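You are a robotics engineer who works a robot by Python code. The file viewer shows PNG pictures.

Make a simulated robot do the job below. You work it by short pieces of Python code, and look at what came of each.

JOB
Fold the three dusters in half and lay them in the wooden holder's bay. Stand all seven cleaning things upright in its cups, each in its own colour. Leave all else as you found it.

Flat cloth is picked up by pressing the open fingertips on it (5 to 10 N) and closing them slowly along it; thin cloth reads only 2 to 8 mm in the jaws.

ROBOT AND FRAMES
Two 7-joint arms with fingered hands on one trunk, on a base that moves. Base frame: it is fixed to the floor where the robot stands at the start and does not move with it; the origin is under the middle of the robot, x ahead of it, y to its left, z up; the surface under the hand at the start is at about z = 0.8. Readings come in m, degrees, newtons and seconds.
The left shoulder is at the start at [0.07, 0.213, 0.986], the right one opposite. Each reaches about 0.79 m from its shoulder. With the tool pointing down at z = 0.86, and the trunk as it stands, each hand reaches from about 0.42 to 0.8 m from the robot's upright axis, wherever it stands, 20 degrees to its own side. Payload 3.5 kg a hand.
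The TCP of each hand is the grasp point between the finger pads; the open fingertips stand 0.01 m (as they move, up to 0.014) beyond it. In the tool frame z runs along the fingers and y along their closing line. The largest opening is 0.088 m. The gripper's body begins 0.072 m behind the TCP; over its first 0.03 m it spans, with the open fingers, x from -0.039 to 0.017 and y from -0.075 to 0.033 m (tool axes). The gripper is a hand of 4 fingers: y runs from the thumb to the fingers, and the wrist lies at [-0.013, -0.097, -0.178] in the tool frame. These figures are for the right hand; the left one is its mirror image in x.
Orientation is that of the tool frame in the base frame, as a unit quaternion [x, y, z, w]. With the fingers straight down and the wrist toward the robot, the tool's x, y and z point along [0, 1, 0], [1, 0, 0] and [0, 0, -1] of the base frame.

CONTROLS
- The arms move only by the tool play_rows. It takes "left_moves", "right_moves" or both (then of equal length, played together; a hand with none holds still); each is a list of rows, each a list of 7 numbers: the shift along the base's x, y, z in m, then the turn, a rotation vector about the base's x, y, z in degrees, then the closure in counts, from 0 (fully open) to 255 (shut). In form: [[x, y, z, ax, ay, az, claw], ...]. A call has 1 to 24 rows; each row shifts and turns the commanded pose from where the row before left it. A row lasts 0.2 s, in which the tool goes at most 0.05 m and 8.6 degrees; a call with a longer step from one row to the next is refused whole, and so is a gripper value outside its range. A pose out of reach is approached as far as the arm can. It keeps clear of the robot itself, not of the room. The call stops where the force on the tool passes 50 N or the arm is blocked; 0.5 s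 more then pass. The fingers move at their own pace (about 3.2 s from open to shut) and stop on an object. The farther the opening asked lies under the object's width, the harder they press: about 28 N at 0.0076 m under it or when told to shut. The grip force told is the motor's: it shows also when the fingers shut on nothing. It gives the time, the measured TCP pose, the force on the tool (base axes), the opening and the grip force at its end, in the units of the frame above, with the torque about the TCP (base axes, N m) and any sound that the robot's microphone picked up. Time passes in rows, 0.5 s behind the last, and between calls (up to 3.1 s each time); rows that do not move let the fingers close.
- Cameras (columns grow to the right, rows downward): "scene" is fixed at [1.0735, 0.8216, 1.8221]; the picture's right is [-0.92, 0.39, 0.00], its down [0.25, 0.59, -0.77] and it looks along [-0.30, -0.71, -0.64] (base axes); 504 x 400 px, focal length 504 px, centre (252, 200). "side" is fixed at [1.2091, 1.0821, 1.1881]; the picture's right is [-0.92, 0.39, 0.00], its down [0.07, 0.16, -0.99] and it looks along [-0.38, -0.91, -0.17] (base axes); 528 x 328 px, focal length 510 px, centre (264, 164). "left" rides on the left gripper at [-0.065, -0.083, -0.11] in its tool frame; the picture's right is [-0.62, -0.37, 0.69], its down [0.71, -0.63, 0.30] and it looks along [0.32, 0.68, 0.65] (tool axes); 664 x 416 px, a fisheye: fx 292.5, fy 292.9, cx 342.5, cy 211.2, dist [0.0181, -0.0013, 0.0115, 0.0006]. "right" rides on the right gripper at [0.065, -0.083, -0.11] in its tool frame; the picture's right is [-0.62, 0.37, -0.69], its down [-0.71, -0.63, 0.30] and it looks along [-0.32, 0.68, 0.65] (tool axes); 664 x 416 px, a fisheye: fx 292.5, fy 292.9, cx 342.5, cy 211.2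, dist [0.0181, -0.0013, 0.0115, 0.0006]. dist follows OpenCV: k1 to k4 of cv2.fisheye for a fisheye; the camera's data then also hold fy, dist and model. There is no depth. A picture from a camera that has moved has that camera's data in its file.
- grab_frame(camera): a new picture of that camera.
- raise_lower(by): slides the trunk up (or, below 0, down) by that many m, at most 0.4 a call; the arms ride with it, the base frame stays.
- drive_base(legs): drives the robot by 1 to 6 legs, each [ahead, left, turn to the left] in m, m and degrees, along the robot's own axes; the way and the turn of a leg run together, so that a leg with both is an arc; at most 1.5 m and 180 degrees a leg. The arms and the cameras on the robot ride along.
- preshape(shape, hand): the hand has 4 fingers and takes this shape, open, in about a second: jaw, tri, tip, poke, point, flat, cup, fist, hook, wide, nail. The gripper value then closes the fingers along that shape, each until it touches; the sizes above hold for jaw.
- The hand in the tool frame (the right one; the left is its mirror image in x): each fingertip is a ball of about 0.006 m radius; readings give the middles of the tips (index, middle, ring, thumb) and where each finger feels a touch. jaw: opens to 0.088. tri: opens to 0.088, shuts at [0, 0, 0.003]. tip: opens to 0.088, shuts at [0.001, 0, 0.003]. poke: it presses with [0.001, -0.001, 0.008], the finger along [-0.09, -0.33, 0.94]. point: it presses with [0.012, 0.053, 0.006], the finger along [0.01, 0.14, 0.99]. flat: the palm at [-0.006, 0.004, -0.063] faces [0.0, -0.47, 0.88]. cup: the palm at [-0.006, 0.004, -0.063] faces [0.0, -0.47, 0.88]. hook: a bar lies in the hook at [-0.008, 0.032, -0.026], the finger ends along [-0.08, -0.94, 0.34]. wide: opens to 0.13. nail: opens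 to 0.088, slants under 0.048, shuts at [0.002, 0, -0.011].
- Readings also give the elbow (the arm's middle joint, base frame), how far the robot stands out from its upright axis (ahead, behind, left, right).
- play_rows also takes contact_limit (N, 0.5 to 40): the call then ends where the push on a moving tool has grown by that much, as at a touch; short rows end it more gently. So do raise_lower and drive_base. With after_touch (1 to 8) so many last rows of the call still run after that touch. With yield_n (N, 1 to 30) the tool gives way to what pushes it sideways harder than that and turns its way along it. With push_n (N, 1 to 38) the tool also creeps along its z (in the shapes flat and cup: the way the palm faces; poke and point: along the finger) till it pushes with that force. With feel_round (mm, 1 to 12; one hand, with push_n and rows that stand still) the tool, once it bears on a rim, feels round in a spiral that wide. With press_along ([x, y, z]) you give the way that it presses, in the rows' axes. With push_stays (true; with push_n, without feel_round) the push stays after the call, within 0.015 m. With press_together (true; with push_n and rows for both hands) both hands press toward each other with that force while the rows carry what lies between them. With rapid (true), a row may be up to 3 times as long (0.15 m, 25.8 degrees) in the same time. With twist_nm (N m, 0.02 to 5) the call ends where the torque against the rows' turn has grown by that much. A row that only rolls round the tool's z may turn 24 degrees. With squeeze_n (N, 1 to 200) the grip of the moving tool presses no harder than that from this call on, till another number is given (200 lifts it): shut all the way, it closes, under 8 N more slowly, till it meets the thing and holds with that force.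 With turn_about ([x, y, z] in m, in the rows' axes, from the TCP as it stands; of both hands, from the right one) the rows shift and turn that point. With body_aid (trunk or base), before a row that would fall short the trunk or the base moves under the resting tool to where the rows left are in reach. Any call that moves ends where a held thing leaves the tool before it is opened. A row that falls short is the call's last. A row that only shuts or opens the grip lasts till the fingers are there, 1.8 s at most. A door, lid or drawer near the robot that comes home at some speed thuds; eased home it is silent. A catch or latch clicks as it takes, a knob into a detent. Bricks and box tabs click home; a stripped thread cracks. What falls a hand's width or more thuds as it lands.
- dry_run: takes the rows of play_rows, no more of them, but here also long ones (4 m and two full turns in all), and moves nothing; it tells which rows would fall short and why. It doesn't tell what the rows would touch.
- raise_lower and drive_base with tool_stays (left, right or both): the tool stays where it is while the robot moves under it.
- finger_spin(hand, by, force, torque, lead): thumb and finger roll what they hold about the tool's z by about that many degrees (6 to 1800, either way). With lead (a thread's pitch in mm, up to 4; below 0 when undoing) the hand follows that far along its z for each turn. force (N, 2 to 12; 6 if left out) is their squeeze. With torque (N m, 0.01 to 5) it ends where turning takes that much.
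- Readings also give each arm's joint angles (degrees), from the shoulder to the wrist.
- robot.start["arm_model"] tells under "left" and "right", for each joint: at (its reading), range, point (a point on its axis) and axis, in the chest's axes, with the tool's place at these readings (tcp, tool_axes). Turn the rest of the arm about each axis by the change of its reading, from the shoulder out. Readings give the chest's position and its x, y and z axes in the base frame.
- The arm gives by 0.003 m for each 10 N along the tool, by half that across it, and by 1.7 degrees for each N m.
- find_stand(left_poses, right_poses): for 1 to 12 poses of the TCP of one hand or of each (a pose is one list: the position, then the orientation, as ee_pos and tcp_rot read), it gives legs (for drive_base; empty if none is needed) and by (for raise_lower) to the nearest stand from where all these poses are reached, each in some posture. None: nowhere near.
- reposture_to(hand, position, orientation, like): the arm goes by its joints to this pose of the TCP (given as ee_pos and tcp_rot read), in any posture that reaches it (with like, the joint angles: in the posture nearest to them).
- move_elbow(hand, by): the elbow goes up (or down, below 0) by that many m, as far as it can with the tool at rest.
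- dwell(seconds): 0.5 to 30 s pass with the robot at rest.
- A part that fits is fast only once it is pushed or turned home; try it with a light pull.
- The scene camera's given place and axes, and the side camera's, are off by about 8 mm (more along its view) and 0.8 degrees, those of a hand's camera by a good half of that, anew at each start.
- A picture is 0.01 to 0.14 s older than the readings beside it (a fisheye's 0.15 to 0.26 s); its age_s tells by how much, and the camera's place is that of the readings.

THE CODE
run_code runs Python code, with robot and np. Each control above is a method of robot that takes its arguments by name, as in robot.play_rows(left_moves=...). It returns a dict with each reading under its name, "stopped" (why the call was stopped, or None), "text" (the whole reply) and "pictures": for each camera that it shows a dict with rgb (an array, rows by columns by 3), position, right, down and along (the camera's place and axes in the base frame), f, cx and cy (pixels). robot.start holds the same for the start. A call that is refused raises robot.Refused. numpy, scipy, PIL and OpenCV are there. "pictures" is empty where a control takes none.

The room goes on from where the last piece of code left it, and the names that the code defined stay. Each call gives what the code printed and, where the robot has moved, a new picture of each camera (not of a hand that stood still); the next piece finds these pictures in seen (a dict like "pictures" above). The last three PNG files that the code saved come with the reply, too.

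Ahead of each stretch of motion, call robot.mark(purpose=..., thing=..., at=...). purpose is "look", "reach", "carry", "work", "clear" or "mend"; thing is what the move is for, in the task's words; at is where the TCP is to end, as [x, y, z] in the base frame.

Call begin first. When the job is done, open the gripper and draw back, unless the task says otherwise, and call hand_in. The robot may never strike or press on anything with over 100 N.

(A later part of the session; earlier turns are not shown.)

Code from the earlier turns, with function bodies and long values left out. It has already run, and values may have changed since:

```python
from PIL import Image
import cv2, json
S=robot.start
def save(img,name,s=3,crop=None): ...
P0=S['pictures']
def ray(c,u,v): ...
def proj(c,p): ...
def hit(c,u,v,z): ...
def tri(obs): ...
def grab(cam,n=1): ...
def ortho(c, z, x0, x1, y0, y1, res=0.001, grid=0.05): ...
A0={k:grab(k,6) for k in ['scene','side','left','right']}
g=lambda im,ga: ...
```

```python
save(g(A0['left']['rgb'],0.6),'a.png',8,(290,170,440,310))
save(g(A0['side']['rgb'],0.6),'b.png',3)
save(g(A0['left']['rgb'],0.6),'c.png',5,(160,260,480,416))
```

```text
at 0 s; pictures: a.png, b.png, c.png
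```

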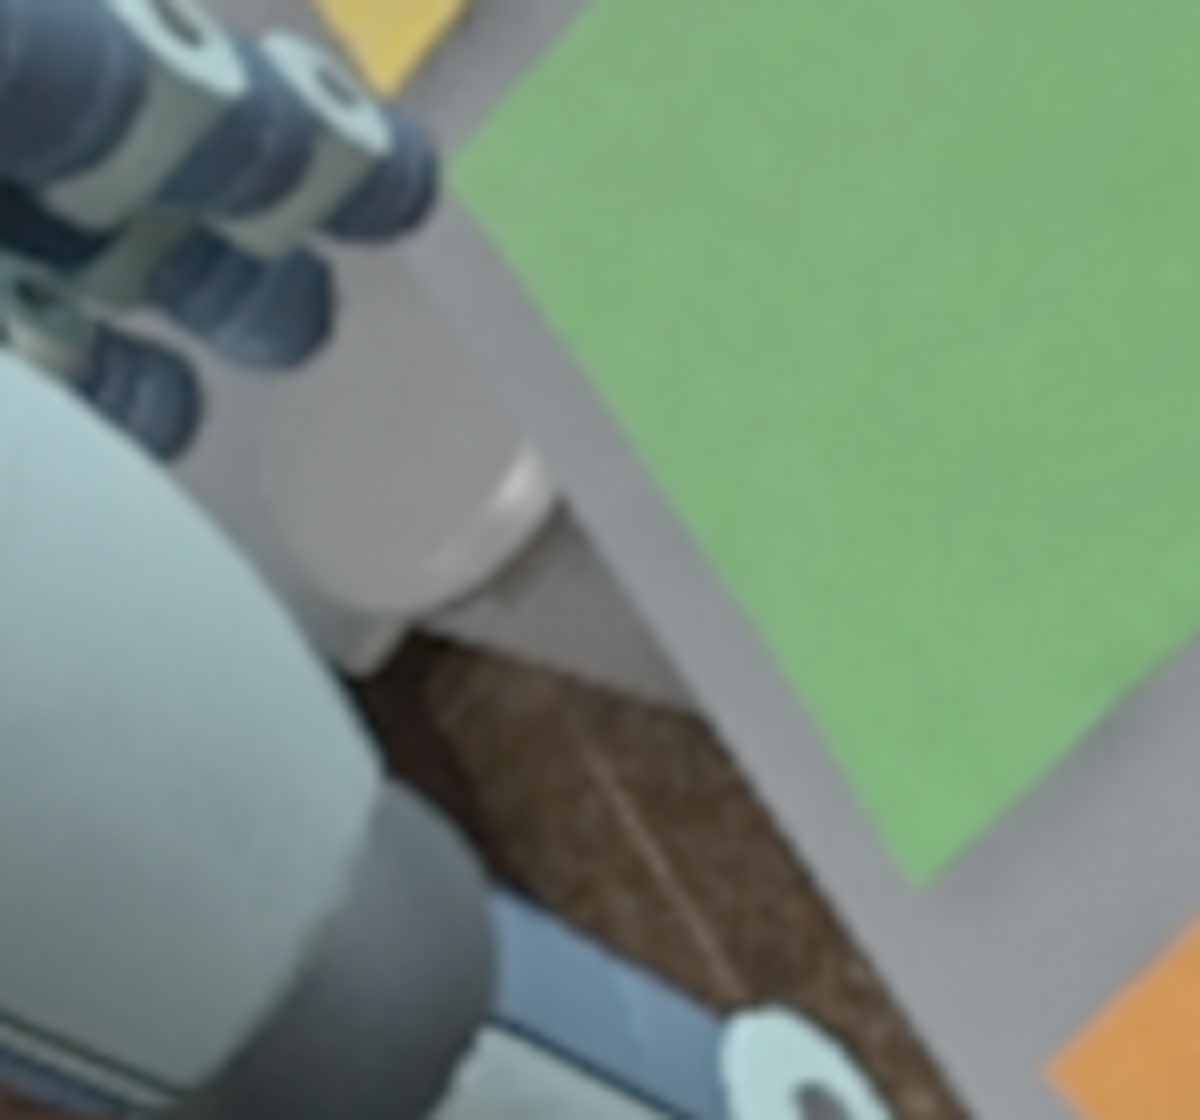

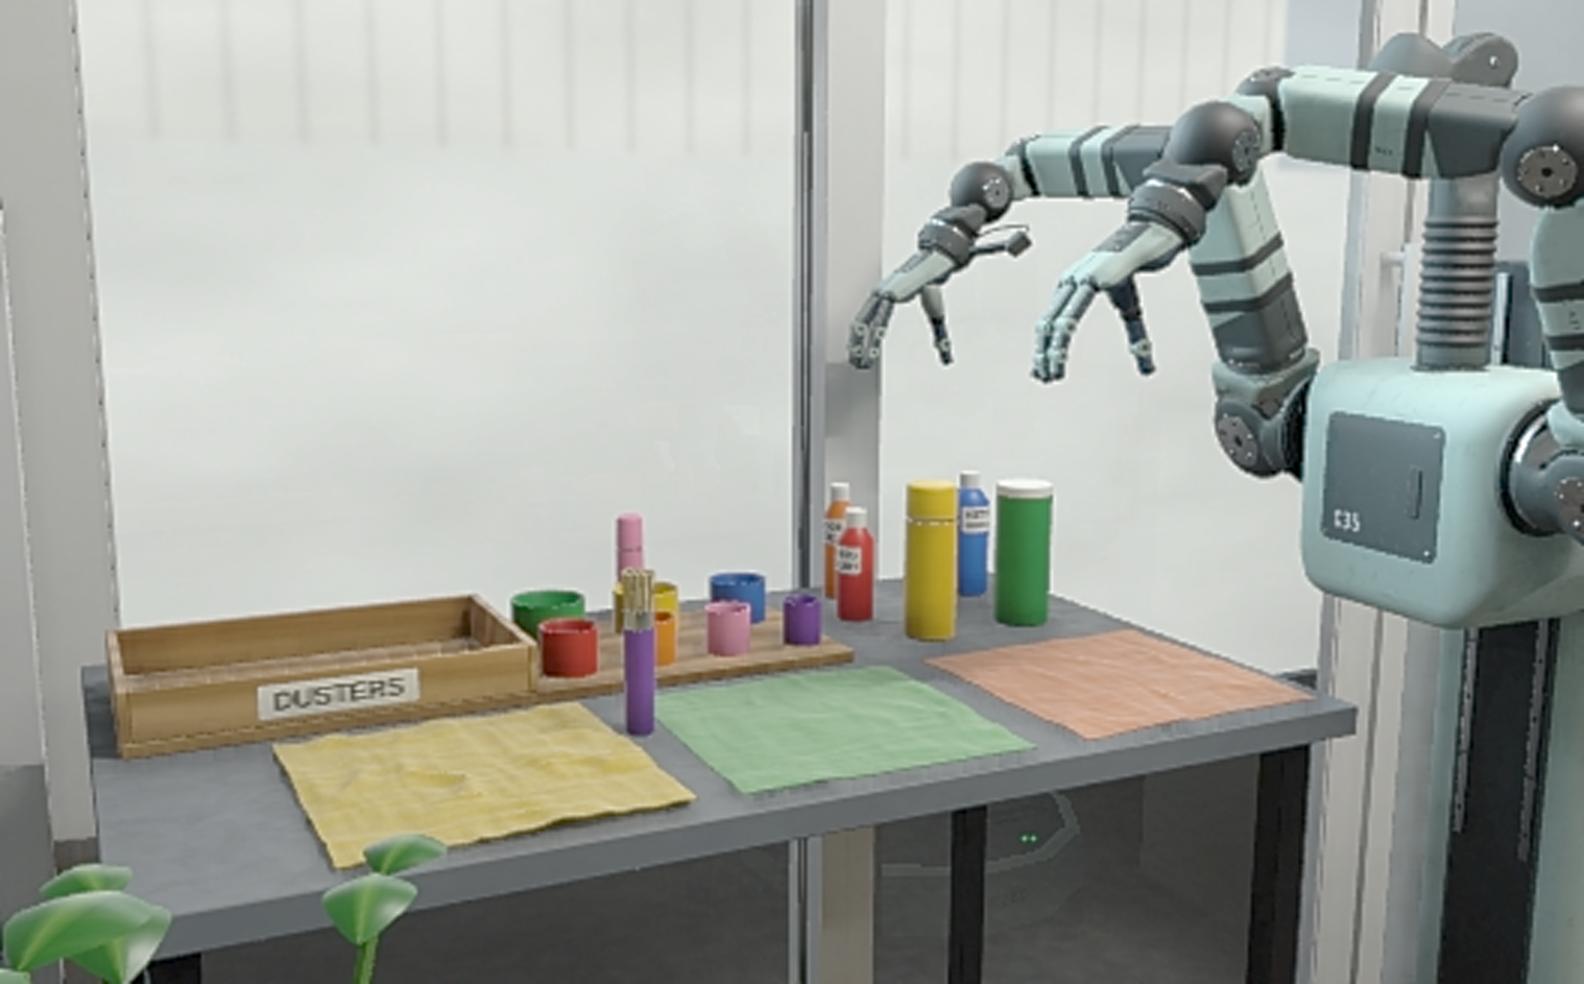

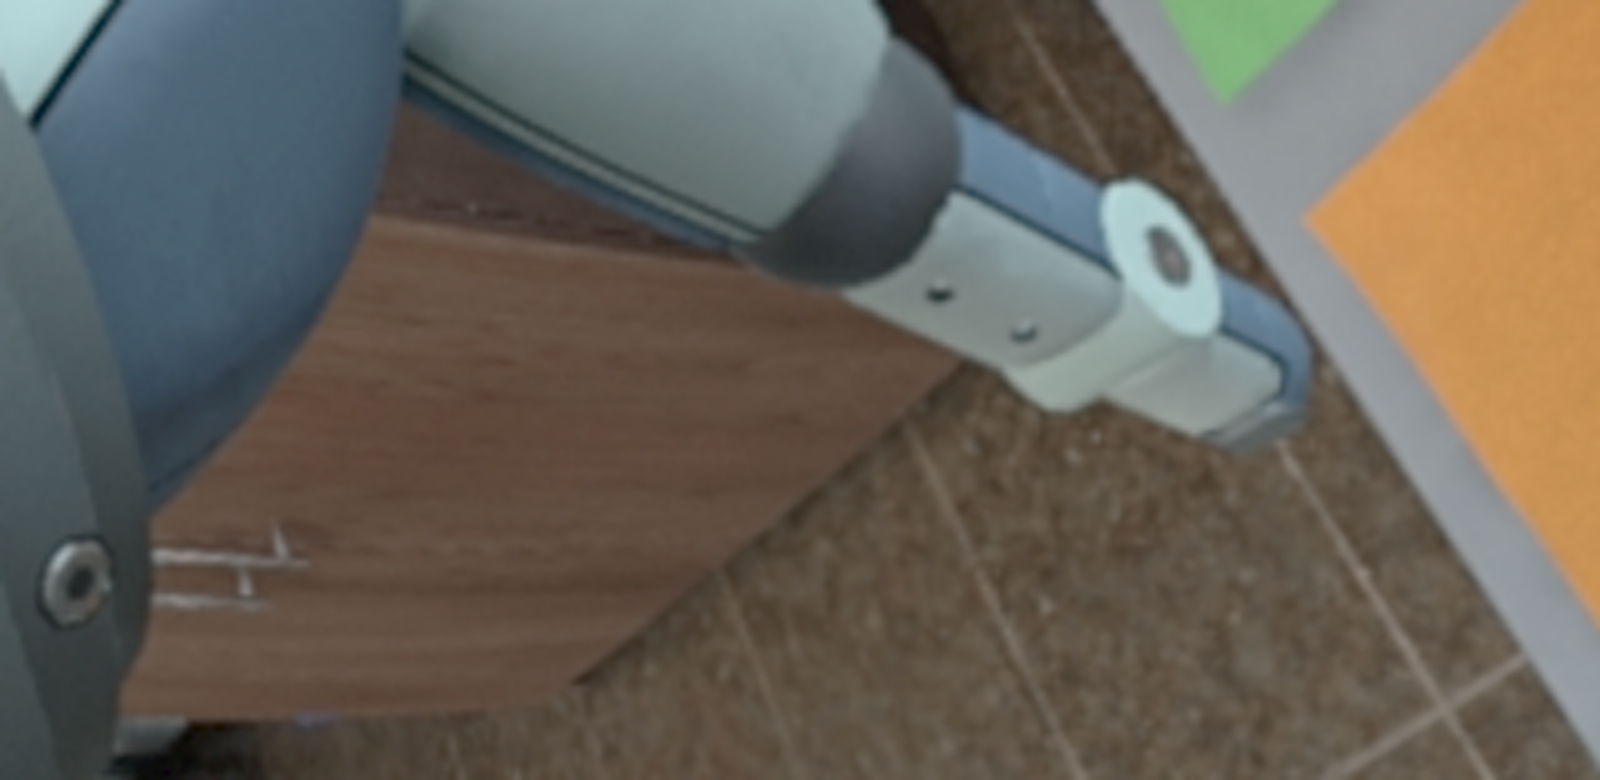

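```python
L=A0['left'];Sc=A0['scene'];Sd=A0['side'];R_=A0['right']
np.set_printoptions(precision=4,suppress=True,linewidth=160)
for nm,(u,v) in dict(lidA=(290+400/8,170+620/8),lidB=(290+560/8,170+500/8),lidC=(290+270/8,170+500/8),edge=(290+700/8,170+715/8),wallfloor=(290+360/8,170+680/8)).items():
    print(nm,[hit(L,u,v,z)[:2] for z in (0,0.2,0.3,0.4,0.5,0.6)])
print('cab base',[hit(L,160+u/5,260+v/5,0)[:2] for u,v in [(965,362),(720,570),(578,682)]])
print('cab vertical edge',[hit(L,160+u/5,260+v/5,0)[:2] for u,v in [(375,215),(730,262)]])
d=hit(L,160+730/5,260+262/5,0)-L['position']; print('corner y at x=.985',L['position'][1]+d[1]/d[0]*(0.985-L['position'][0]))
print('scene floor corner',[hit(Sc,u/3,v/3,0)[:2] for u,v in [(180,1160),(120,1175),(1300,735),(1240,755)]])
print('base outline',[hit(Sc,u/3,v/3,0.25)[:2] for u,v in [(1083,940),(1085,1010),(1180,1110),(1320,1160),(1450,1120),(1500,1000),(1250,830)]])
print('leg top',tri([(Sc,1200/3,868/3),(Sd,1283/3,752/3)]))
print('chest corner',tri([(Sc,1270/3,590/3),(Sd,1308/3,575/3)]))
print('socket',ray(L,163,33))
```

```text
lidA [array([1.4669, 0.7262]), array([1.2871, 0.6001]), array([1.1973, 0.537 ]), array([1.1074, 0.474 ]), array([1.0175, 0.411 ]), array([0.9276, 0.3479])]
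lidB [array([1.4316, 0.56  ]), array([1.2578, 0.4619]), array([1.1709, 0.4129]), array([1.084 , 0.3638]), array([0.9971, 0.3148]), array([0.9102, 0.2657])]
lidC [array([1.6606, 0.7871]), array([1.4482, 0.6507]), array([1.342 , 0.5825]), array([1.2358, 0.5144]), array([1.1296, 0.4462]), array([1.0234, 0.378 ])]
edge [array([1.2141, 0.551 ]), array([1.077 , 0.4544]), array([1.0084, 0.4062]), array([0.9398, 0.3579]), array([0.8712, 0.3096]), array([0.8026, 0.2613])]
wallfloor [array([1.4554, 0.7822]), array([1.2775, 0.6467]), array([1.1886, 0.579 ]), array([1.0997, 0.5112]), array([1.0108, 0.4434]), array([0.9219, 0.3757])]
cab base [array([0.9815, 0.8944]), array([0.9608, 1.3836]), array([0.9451, 1.7596])]
cab vertical edge [array([1.9467, 2.0423]), array([1.3   , 1.1765])]
corner y at x=.985 0.7570422093674763
scene floor corner [array([ 1.3549, -0.4471]), array([ 1.4291, -0.4556]), array([-0.5025, -0.5178]), array([-0.3785, -0.5183])]
base outline [array([ 0.2115, -0.1389]), array([ 0.267 , -0.0469]), array([0.2401, 0.1135]), array([0.1317, 0.2276]), array([-0.0392,  0.2455]), array([-0.2141,  0.1406]), array([-0.1027, -0.2097])]
leg top (array([0.3623, 0.1409, 0.764 ]), [array([-4.6, -0.6]), array([ 5.1, -0.2])])
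chest corner (array([ 0.1348, -0.0888,  0.8442]), [array([-5.6, -0.4]), array([ 5.8, -0.4])])
socket [0.9793 0.1724 0.1064]
at 0 s; pictures: none, as the robot has not moved
```

```python
from scipy.spatial.transform import Rotation as Rot
from scipy.optimize import least_squares
def sc(d,ox,oy,s): return {k:(ox+u/s,oy+v/s) for k,(u,v) in d.items()}
# names: F far(-y) N near(+y) ; m = -x side, p = +x side
O_sc=sc(dict(oFp=(1103,444),oFm=(1369,343),oNm=(1580,548),oNp=(1292,675),gFm=(1059,461),gNm=(1229,701),gNp=(888,835),
 yFm=(682,587),yNm=(832,854),yNp=(442,1029),yFp=(331,718),bdNm=(1016,436),bFp=(95,493),bFm=(538,356),bNm=(627,528),bNp=(147,703),
 tNm=(1626,566),tFp=(68,473),Tg=(1245,165),Ty=(1121,203),Tr=(1021,191),To=(1001,112),Tb=(1177,81),Tp=(725,202),Tv=(747,522),
 Cg=(631,367),Cy=(753,330),Cb=(869,293),Cr=(662,464),Co=(762,430),Cp=(859,399),Cv=(951,368)),20,130,4)
O_sd=sc(dict(oFp=(1152,321),oFm=(1432,280),oNm=(1672,372),oNp=(1372,426),gFm=(1103,328),gNm=(1303,436),gNp=(915,498),
 yFm=(692,377),yNm=(848,505),yNp=(368,598),yFp=(283,433),bdNm=(1058,307),bFp=(61,282),bFm=(556,232),bNm=(635,296),bNp=(73,350),
 tNm=(1730,383),tFp=(28,328),Tg=(1286,86),Ty=(1161,86),Tr=(1061,119),To=(1040,87),Tb=(1213,71),Tp=(759,129),Tv=(771,204),
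 Cg=(650,237),Cy=(781,224),Cb=(903,211),Cr=(678,274),Cp=(890,249),Cv=(989,238)),20,140,4)
O_l=sc(dict(oFp=(1339,449),oNp=(1053,761),gFm=(1291,414),gNm=(1014,702),gNp=(864,480),gFp=(1057,254),yFm=(1021,233),yNm=(846,453),yNp=(761,346),yFp=(892,172),
 bdNm=(1298,349),bdFm=(1463,130),bNp=(846,114),bNm=(995,171),bFm=(1130,10),Ty=(1508,211),Tr=(1532,105),Tv=(880,235),
 Cg=(1146,56),Cy=(1238,79),Cb=(1351,110),Cr=(1058,143),Co=(1119,166),Cp=(1194,197),Cv=(1284,236)),0,0,2.5)
O_r=sc(dict(gFp=(597,71),yFm=(634,58),bdFm=(620,399),bNm=(700,37),bNp=(836,8),bFp=(932,122),bFm=(838,199),
 Tg=(121,328),Ty=(374,140),Tr=(545,312),To=(659,489),Tb=(358,682),Tp=(848,292),
 Cg=(780,174),Cy=(724,212),Cb=(651,268),Cr=(708,80),Co=(656,100),Cp=(594,127),Cv=(517,162)),0,0,2.5)
def adj(c,x):
    # x: shift and turn in the camera's own axes
    M=np.stack([c['right'],c['down'],c['along']],1)
    U,_,Vt=np.linalg.svd(M);M=U@Vt
    M2=M@Rot.from_rotvec(x[3:6]).as_matrix()
    d=dict(c);d['position']=np.array(c['position'])+M@x[:3];d['right'],d['down'],d['along']=M2.T;return d
def pose(r,h): return np.array(r[h+'_ee_pos']),Rot.from_quat(r[h+'_tcp_rot']).as_matrix()
def tipsw(r,h):
    p,M=pose(r,h);return p+np.array(r[h+'_fingertips'])@M.T
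def draw(c,pts,s=4,crop=None,name='a.png',ga=1,r=3):
    im=c['rgb'] if ga==1 else g(c['rgb'],ga)
    if crop is None: crop=(0,0,im.shape[1],im.shape[0])
    im=cv2.resize(im[crop[1]:crop[3],crop[0]:crop[2]],None,fx=s,fy=s,interpolation=cv2.INTER_CUBIC).copy()
    for p in pts:
        q=(proj(c,p)-crop[:2])*s
        if np.all(np.abs(q)<1e4): cv2.circle(im,(int(round(q[0])),int(round(q[1]))),r,(255,0,0),-1)
    Image.fromarray(im).save(name)
draw(L,tipsw(S,'left'),8,(280,150,450,370),'a.png',0.7)
draw(R_,tipsw(S,'right'),8,(250,160,420,380),'b.png',0.7)
draw(Sd,np.r_[tipsw(S,'left'),tipsw(S,'right')],10,(270,60,410,140),'c.png',1)
```

```text
at 0 s; pictures: a.png, b.png, c.png
```

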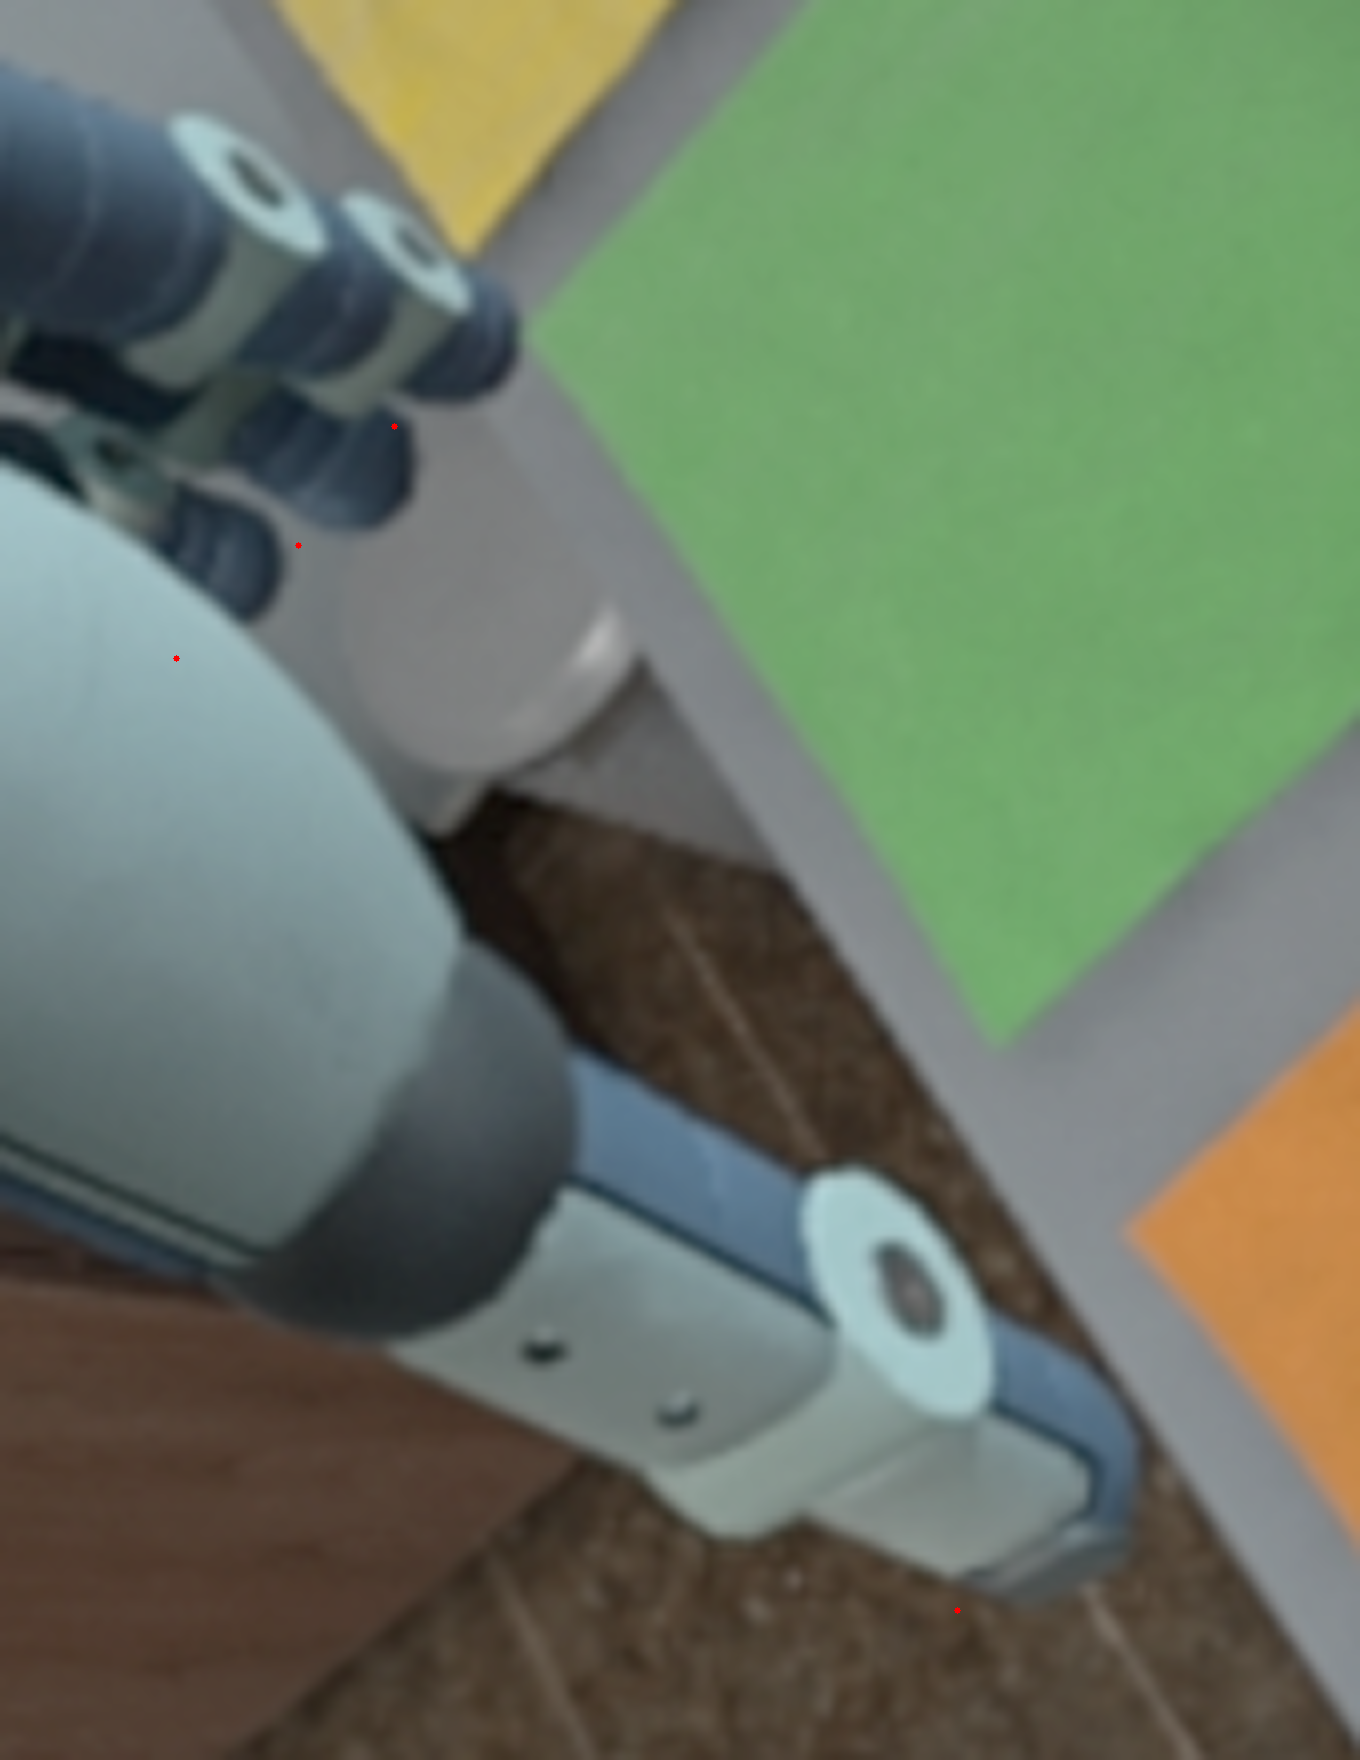

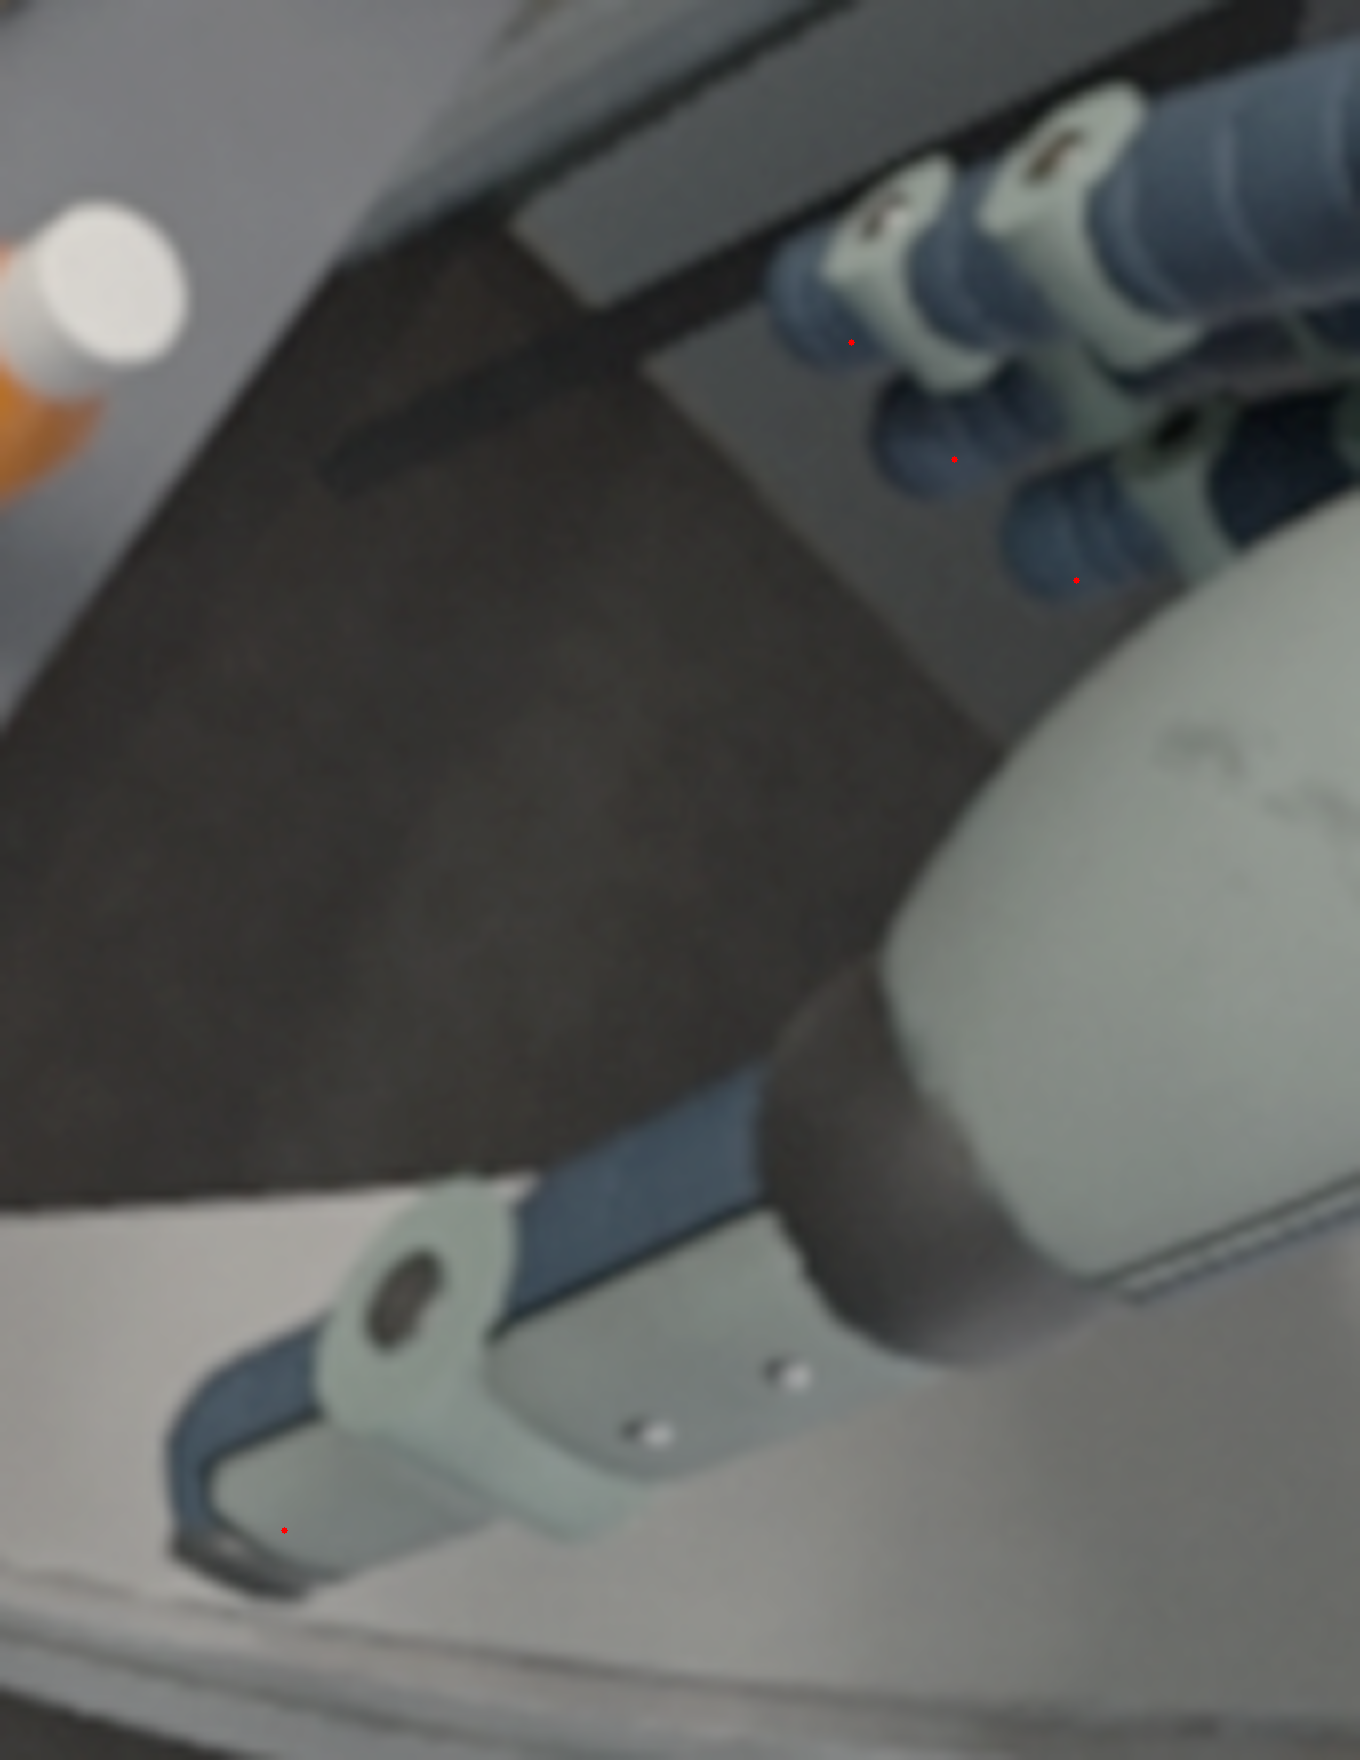

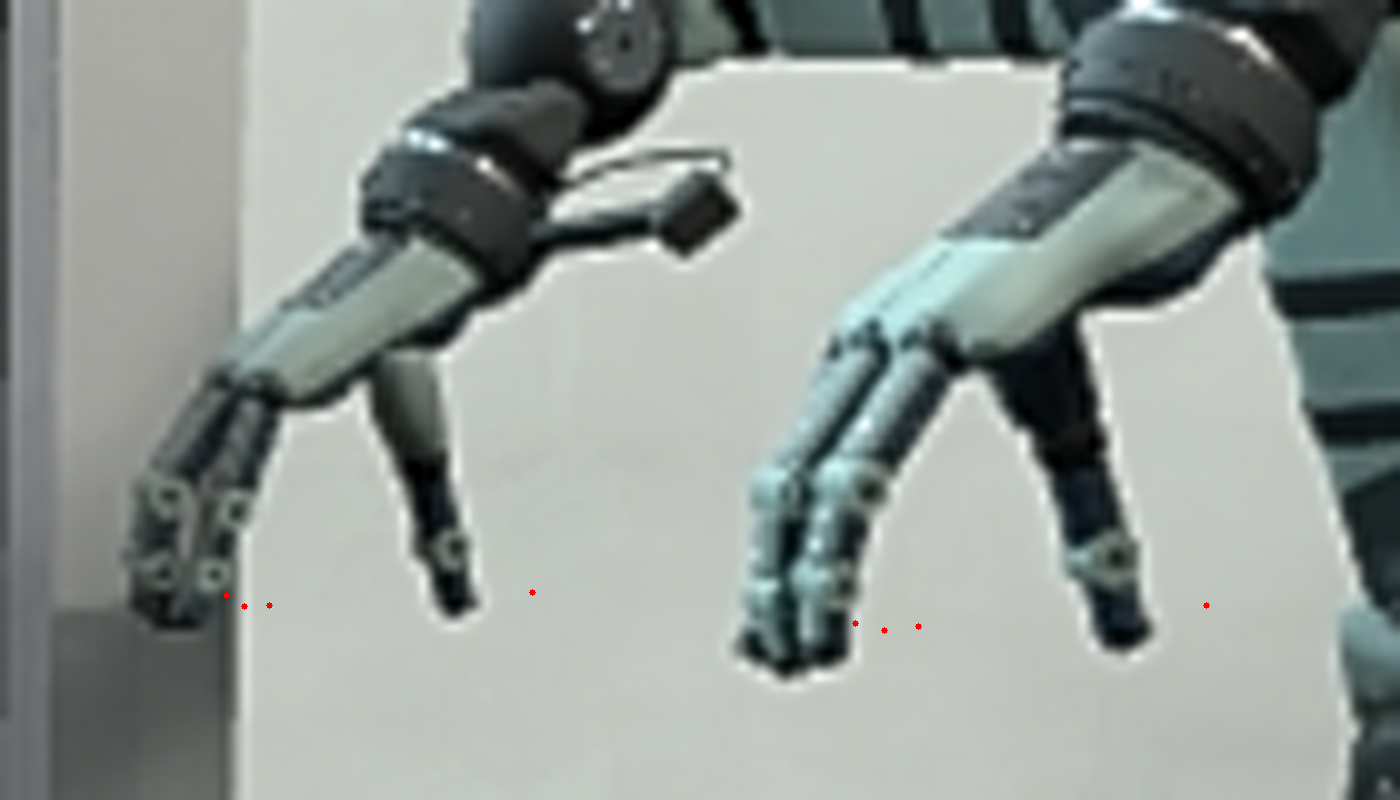

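```python
tipobs={'left':[('left',i,280+u/8,150+v/8) for i,(u,v) in enumerate([(452,335),(347,462),(215,557),(1035,1495)])],
 'right':[('right',i,250+u/8,160+v/8) for i,(u,v) in enumerate([(836,303),(938,433),(1067,538),(270,1490)])],
 'side':[('left',1,270+79.0,60+65.5),('left',3,270+112.0,60+62.8),('right',1,270+17.2,60+61.2),('right',3,270+45.5,60+59.8)],
 'scene':[('right',3,921/3,322/3),('left',3,1117/3,549/3),('left',1,1020/3,595/3),('right',1,836/3,345/3)]}
TN=np.array([[0.005,0.049,0.002],[-0.009,0.05,0.003],[-0.023,0.05,0],[0,-0.05,0.001]])
TIPN={'right':TN,'left':TN*[-1,1,1]}
cams=['scene','side','left','right'];OB=dict(scene=O_sc,side=O_sd,left=O_l,right=O_r)
names=sorted({k for o in OB.values() for k in o})
names=[n for n in names if sum(n in o for o in OB.values())>=2]
X0=np.array([tri([(A0[c],*OB[c][n]) for c in cams if n in OB[c]])[0] for n in names])
flat=[i for i,n in enumerate(names) if n[0] in 'og' or n[0]=='t']
def res(x,verbose=False):
    cx={c:x[6*i:6*i+6] for i,c in enumerate(cams)};off={'left':x[24:27],'right':x[27:30]};zt=x[30];X=x[31:].reshape(-1,3)
    r=[]
    for c in cams:
        C=adj(A0[c],cx[c])
        if c in off: C['position']=C['position']+off[c]
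        sp,sr=(0.005,0.008) if c in off else (0.008,0.012)
        r+=list(cx[c][:3]/sp)+list(cx[c][3:]/sr)
        for i,n in enumerate(names):
            if n in OB[c]:
                e=proj(C,X[i])-OB[c][n];r+=list(e/0.6)
                if verbose and np.abs(e).max()>0.9: print(c,n,e)
        for h,i,u,v in tipobs[c]:
            p,M=pose(S,h);e=proj(C,p+off[h]+M@TIPN[h][i])-[u,v];r+=list(e/(1.5 if c in off else 0.8))
            if verbose: print('tip',c,h,i,e)
    r+=list(off['left']/0.0025)+list(off['right']/0.0025)
    r+=[(X[i,2]-zt-(0.001 if names[i][0]!='t' else 0))/0.0007 for i in flat]
    r.append((zt-0.8)/0.005)
    return np.array(r)
so=least_squares(res,np.r_[np.zeros(30),0.8,X0.ravel()],loss='soft_l1')
res(so.x,True)
CAL={c:so.x[6*i:6*i+6] for i,c in enumerate(cams)}
print(CAL,so.x[24:31])
MAP=dict(zip(names,so.x[31:].reshape(-1,3)))
for n in names: print(n,MAP[n])
```

```text
scene bNp [-1.6407 -1.8797]
scene bdNm [-0.3781 -1.0349]
tip scene right 3 [1.1535 1.0314]
tip scene left 3 [1.1692 0.3562]
tip scene left 1 [-0.158  -1.5563]
tip scene right 1 [-0.7886 -0.4945]
side bNp [0.4126 3.7019]
tip side left 1 [ 1.3923 -0.6742]
tip side left 3 [ 0.9066 -0.2227]
tip side right 1 [-0.2368 -0.2467]
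tip side right 3 [ 0.125 -0.205]
left Cy [-1.0072 -0.8661]
left Tv [-0.1265 -1.3288]
tip left left 0 [0.0999 0.1615]
tip left left 1 [ 0.3241 -0.4457]
tip left left 2 [0.711  1.2551]
tip left left 3 [-0.6605 -2.7439]
right Cb [-1.2839  0.589 ]
right bFm [ 1.7491 -0.204 ]
right bFp [1.1785 0.0293]
tip right right 0 [0.1281 0.5342]
tip right right 1 [-0.0427 -0.2504]
tip right right 2 [-0.2243  0.4589]
tip right right 3 [ 0.0245 -0.3421]
{'scene': array([-0.005 , -0.0049, -0.0038, -0.003 , -0.002 ,  0.0124]), 'side': array([ 0.0068, -0.0005,  0.0135,  0.0011,  0.0119, -0.0051]), 'left': array([-0.0067,  0.0072, -0.0031,  0.0017,  0.0143, -0.0127]), 'right': array([ 0.0011,  0.0025,  0.0001, -0.0008, -0.0013, -0.0021])} [ 0.0006  0.0006 -0.0021 -0.0002  0.      0.0006  0.8024]
Cb [ 0.6699 -0.2687  0.853 ]
Cg [ 0.8577 -0.2596  0.8517]
Co [ 0.7932 -0.1613  0.8519]
Cp [ 0.72   -0.1648  0.8517]
Cr [ 0.8669 -0.1584  0.8515]
Cv [ 0.6466 -0.1683  0.8521]
Cy [ 0.7636 -0.2636  0.8523]
Tb [ 0.383  -0.3248  0.9303]
Tg [ 0.3951 -0.1971  0.9381]
To [ 0.5197 -0.3568  0.9197]
Tp [ 0.749  -0.359   0.9006]
Tr [ 0.5438 -0.2694  0.9105]
Tv [ 0.8506 -0.0131  0.9261]
Ty [ 0.5059 -0.183   0.9467]
bFm [ 0.9149 -0.3031  0.8506]
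bFp [ 1.2273 -0.2863  0.8507]
bNm [ 0.9061 -0.113   0.8511]
bNp [ 1.2195 -0.0979  0.8505]
bdFm [ 0.622  -0.3167  0.8137]
bdNm [ 0.6147 -0.1269  0.8117]
gFm [ 0.595  -0.0959  0.8034]
gFp [ 0.8323 -0.09    0.8034]
gNm [0.5901 0.1419 0.8034]
gNp [0.8274 0.1485 0.8037]
oFm [ 0.32   -0.1126  0.8034]
oFp [ 0.5583 -0.0979  0.8035]
oNm [0.3078 0.1245 0.8033]
oNp [0.5432 0.1406 0.8034]
tFp [ 1.2509 -0.3724  0.8022]
tNm [0.2876 0.1509 0.8022]
yFm [ 0.8798 -0.088   0.806 ]
yFp [ 1.1169 -0.0716  0.8071]
yNm [0.864  0.1488 0.8067]
yNp [1.1009 0.1668 0.8046]
at 0 s; pictures: none, as the robot has not moved
```

```python
def cal(c,name): return adj(c,CAL[name])
C0={k:cal(A0[k],k) for k in A0}
a=ortho(C0['left'],0.852,0.6,0.95,-0.32,-0.11,res=0.00035,grid=0.02)
b=ortho(C0['right'],0.852,0.6,0.95,-0.32,-0.11,res=0.00035,grid=0.02)
Image.fromarray(np.vstack([a,b])).save('a.png')
def elev(c,p,w=0.045,z0=0.79,z1=0.97,res=0.0004):
    # upright plane through p facing the camera
    d=np.array(p[:2])-c['position'][:2];d/=np.linalg.norm(d);t=np.array([d[1],-d[0],0])
    s=np.arange(-w,w,res);zs=np.arange(z1,z0,-res);Sg,Z=np.meshgrid(s,zs)
    pts=np.array([p[0],p[1],0])+Sg[...,None]*t+Z[...,None]*np.array([0,0,1.])
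    uv=proj(c,pts).astype(np.float32);im=cv2.remap(c['rgb'],uv[...,0]-0.5,uv[...,1]-0.5,cv2.INTER_CUBIC)
    ov=im.copy()
    for x in np.arange(-0.04,0.041,0.01): i=int(round((x+w)/res));cv2.line(ov,(i,0),(i,im.shape[0]),(255,255,255),1)
    for z in np.arange(np.ceil(z0/0.02)*0.02,z1,0.02): j=int(round((z1-z)/res));cv2.line(ov,(0,j),(im.shape[1],j),(255,255,255),1);cv2.putText(im,'%.2f'%z,(0,j-2),0,0.4,(0,255,255),1);cv2.putText(ov,'%.2f'%z,(0,j-2),0,0.4,(0,255,255),1)
    return cv2.addWeighted(im,0.75,ov,0.25,0)
Image.fromarray(np.vstack([np.hstack([elev(C0[c],MAP['T'+k]) for k in 'gybropv']) for c in ['side','right','scene']])).save('b.png')
```

```text
at 0 s; pictures: a.png, b.png
```

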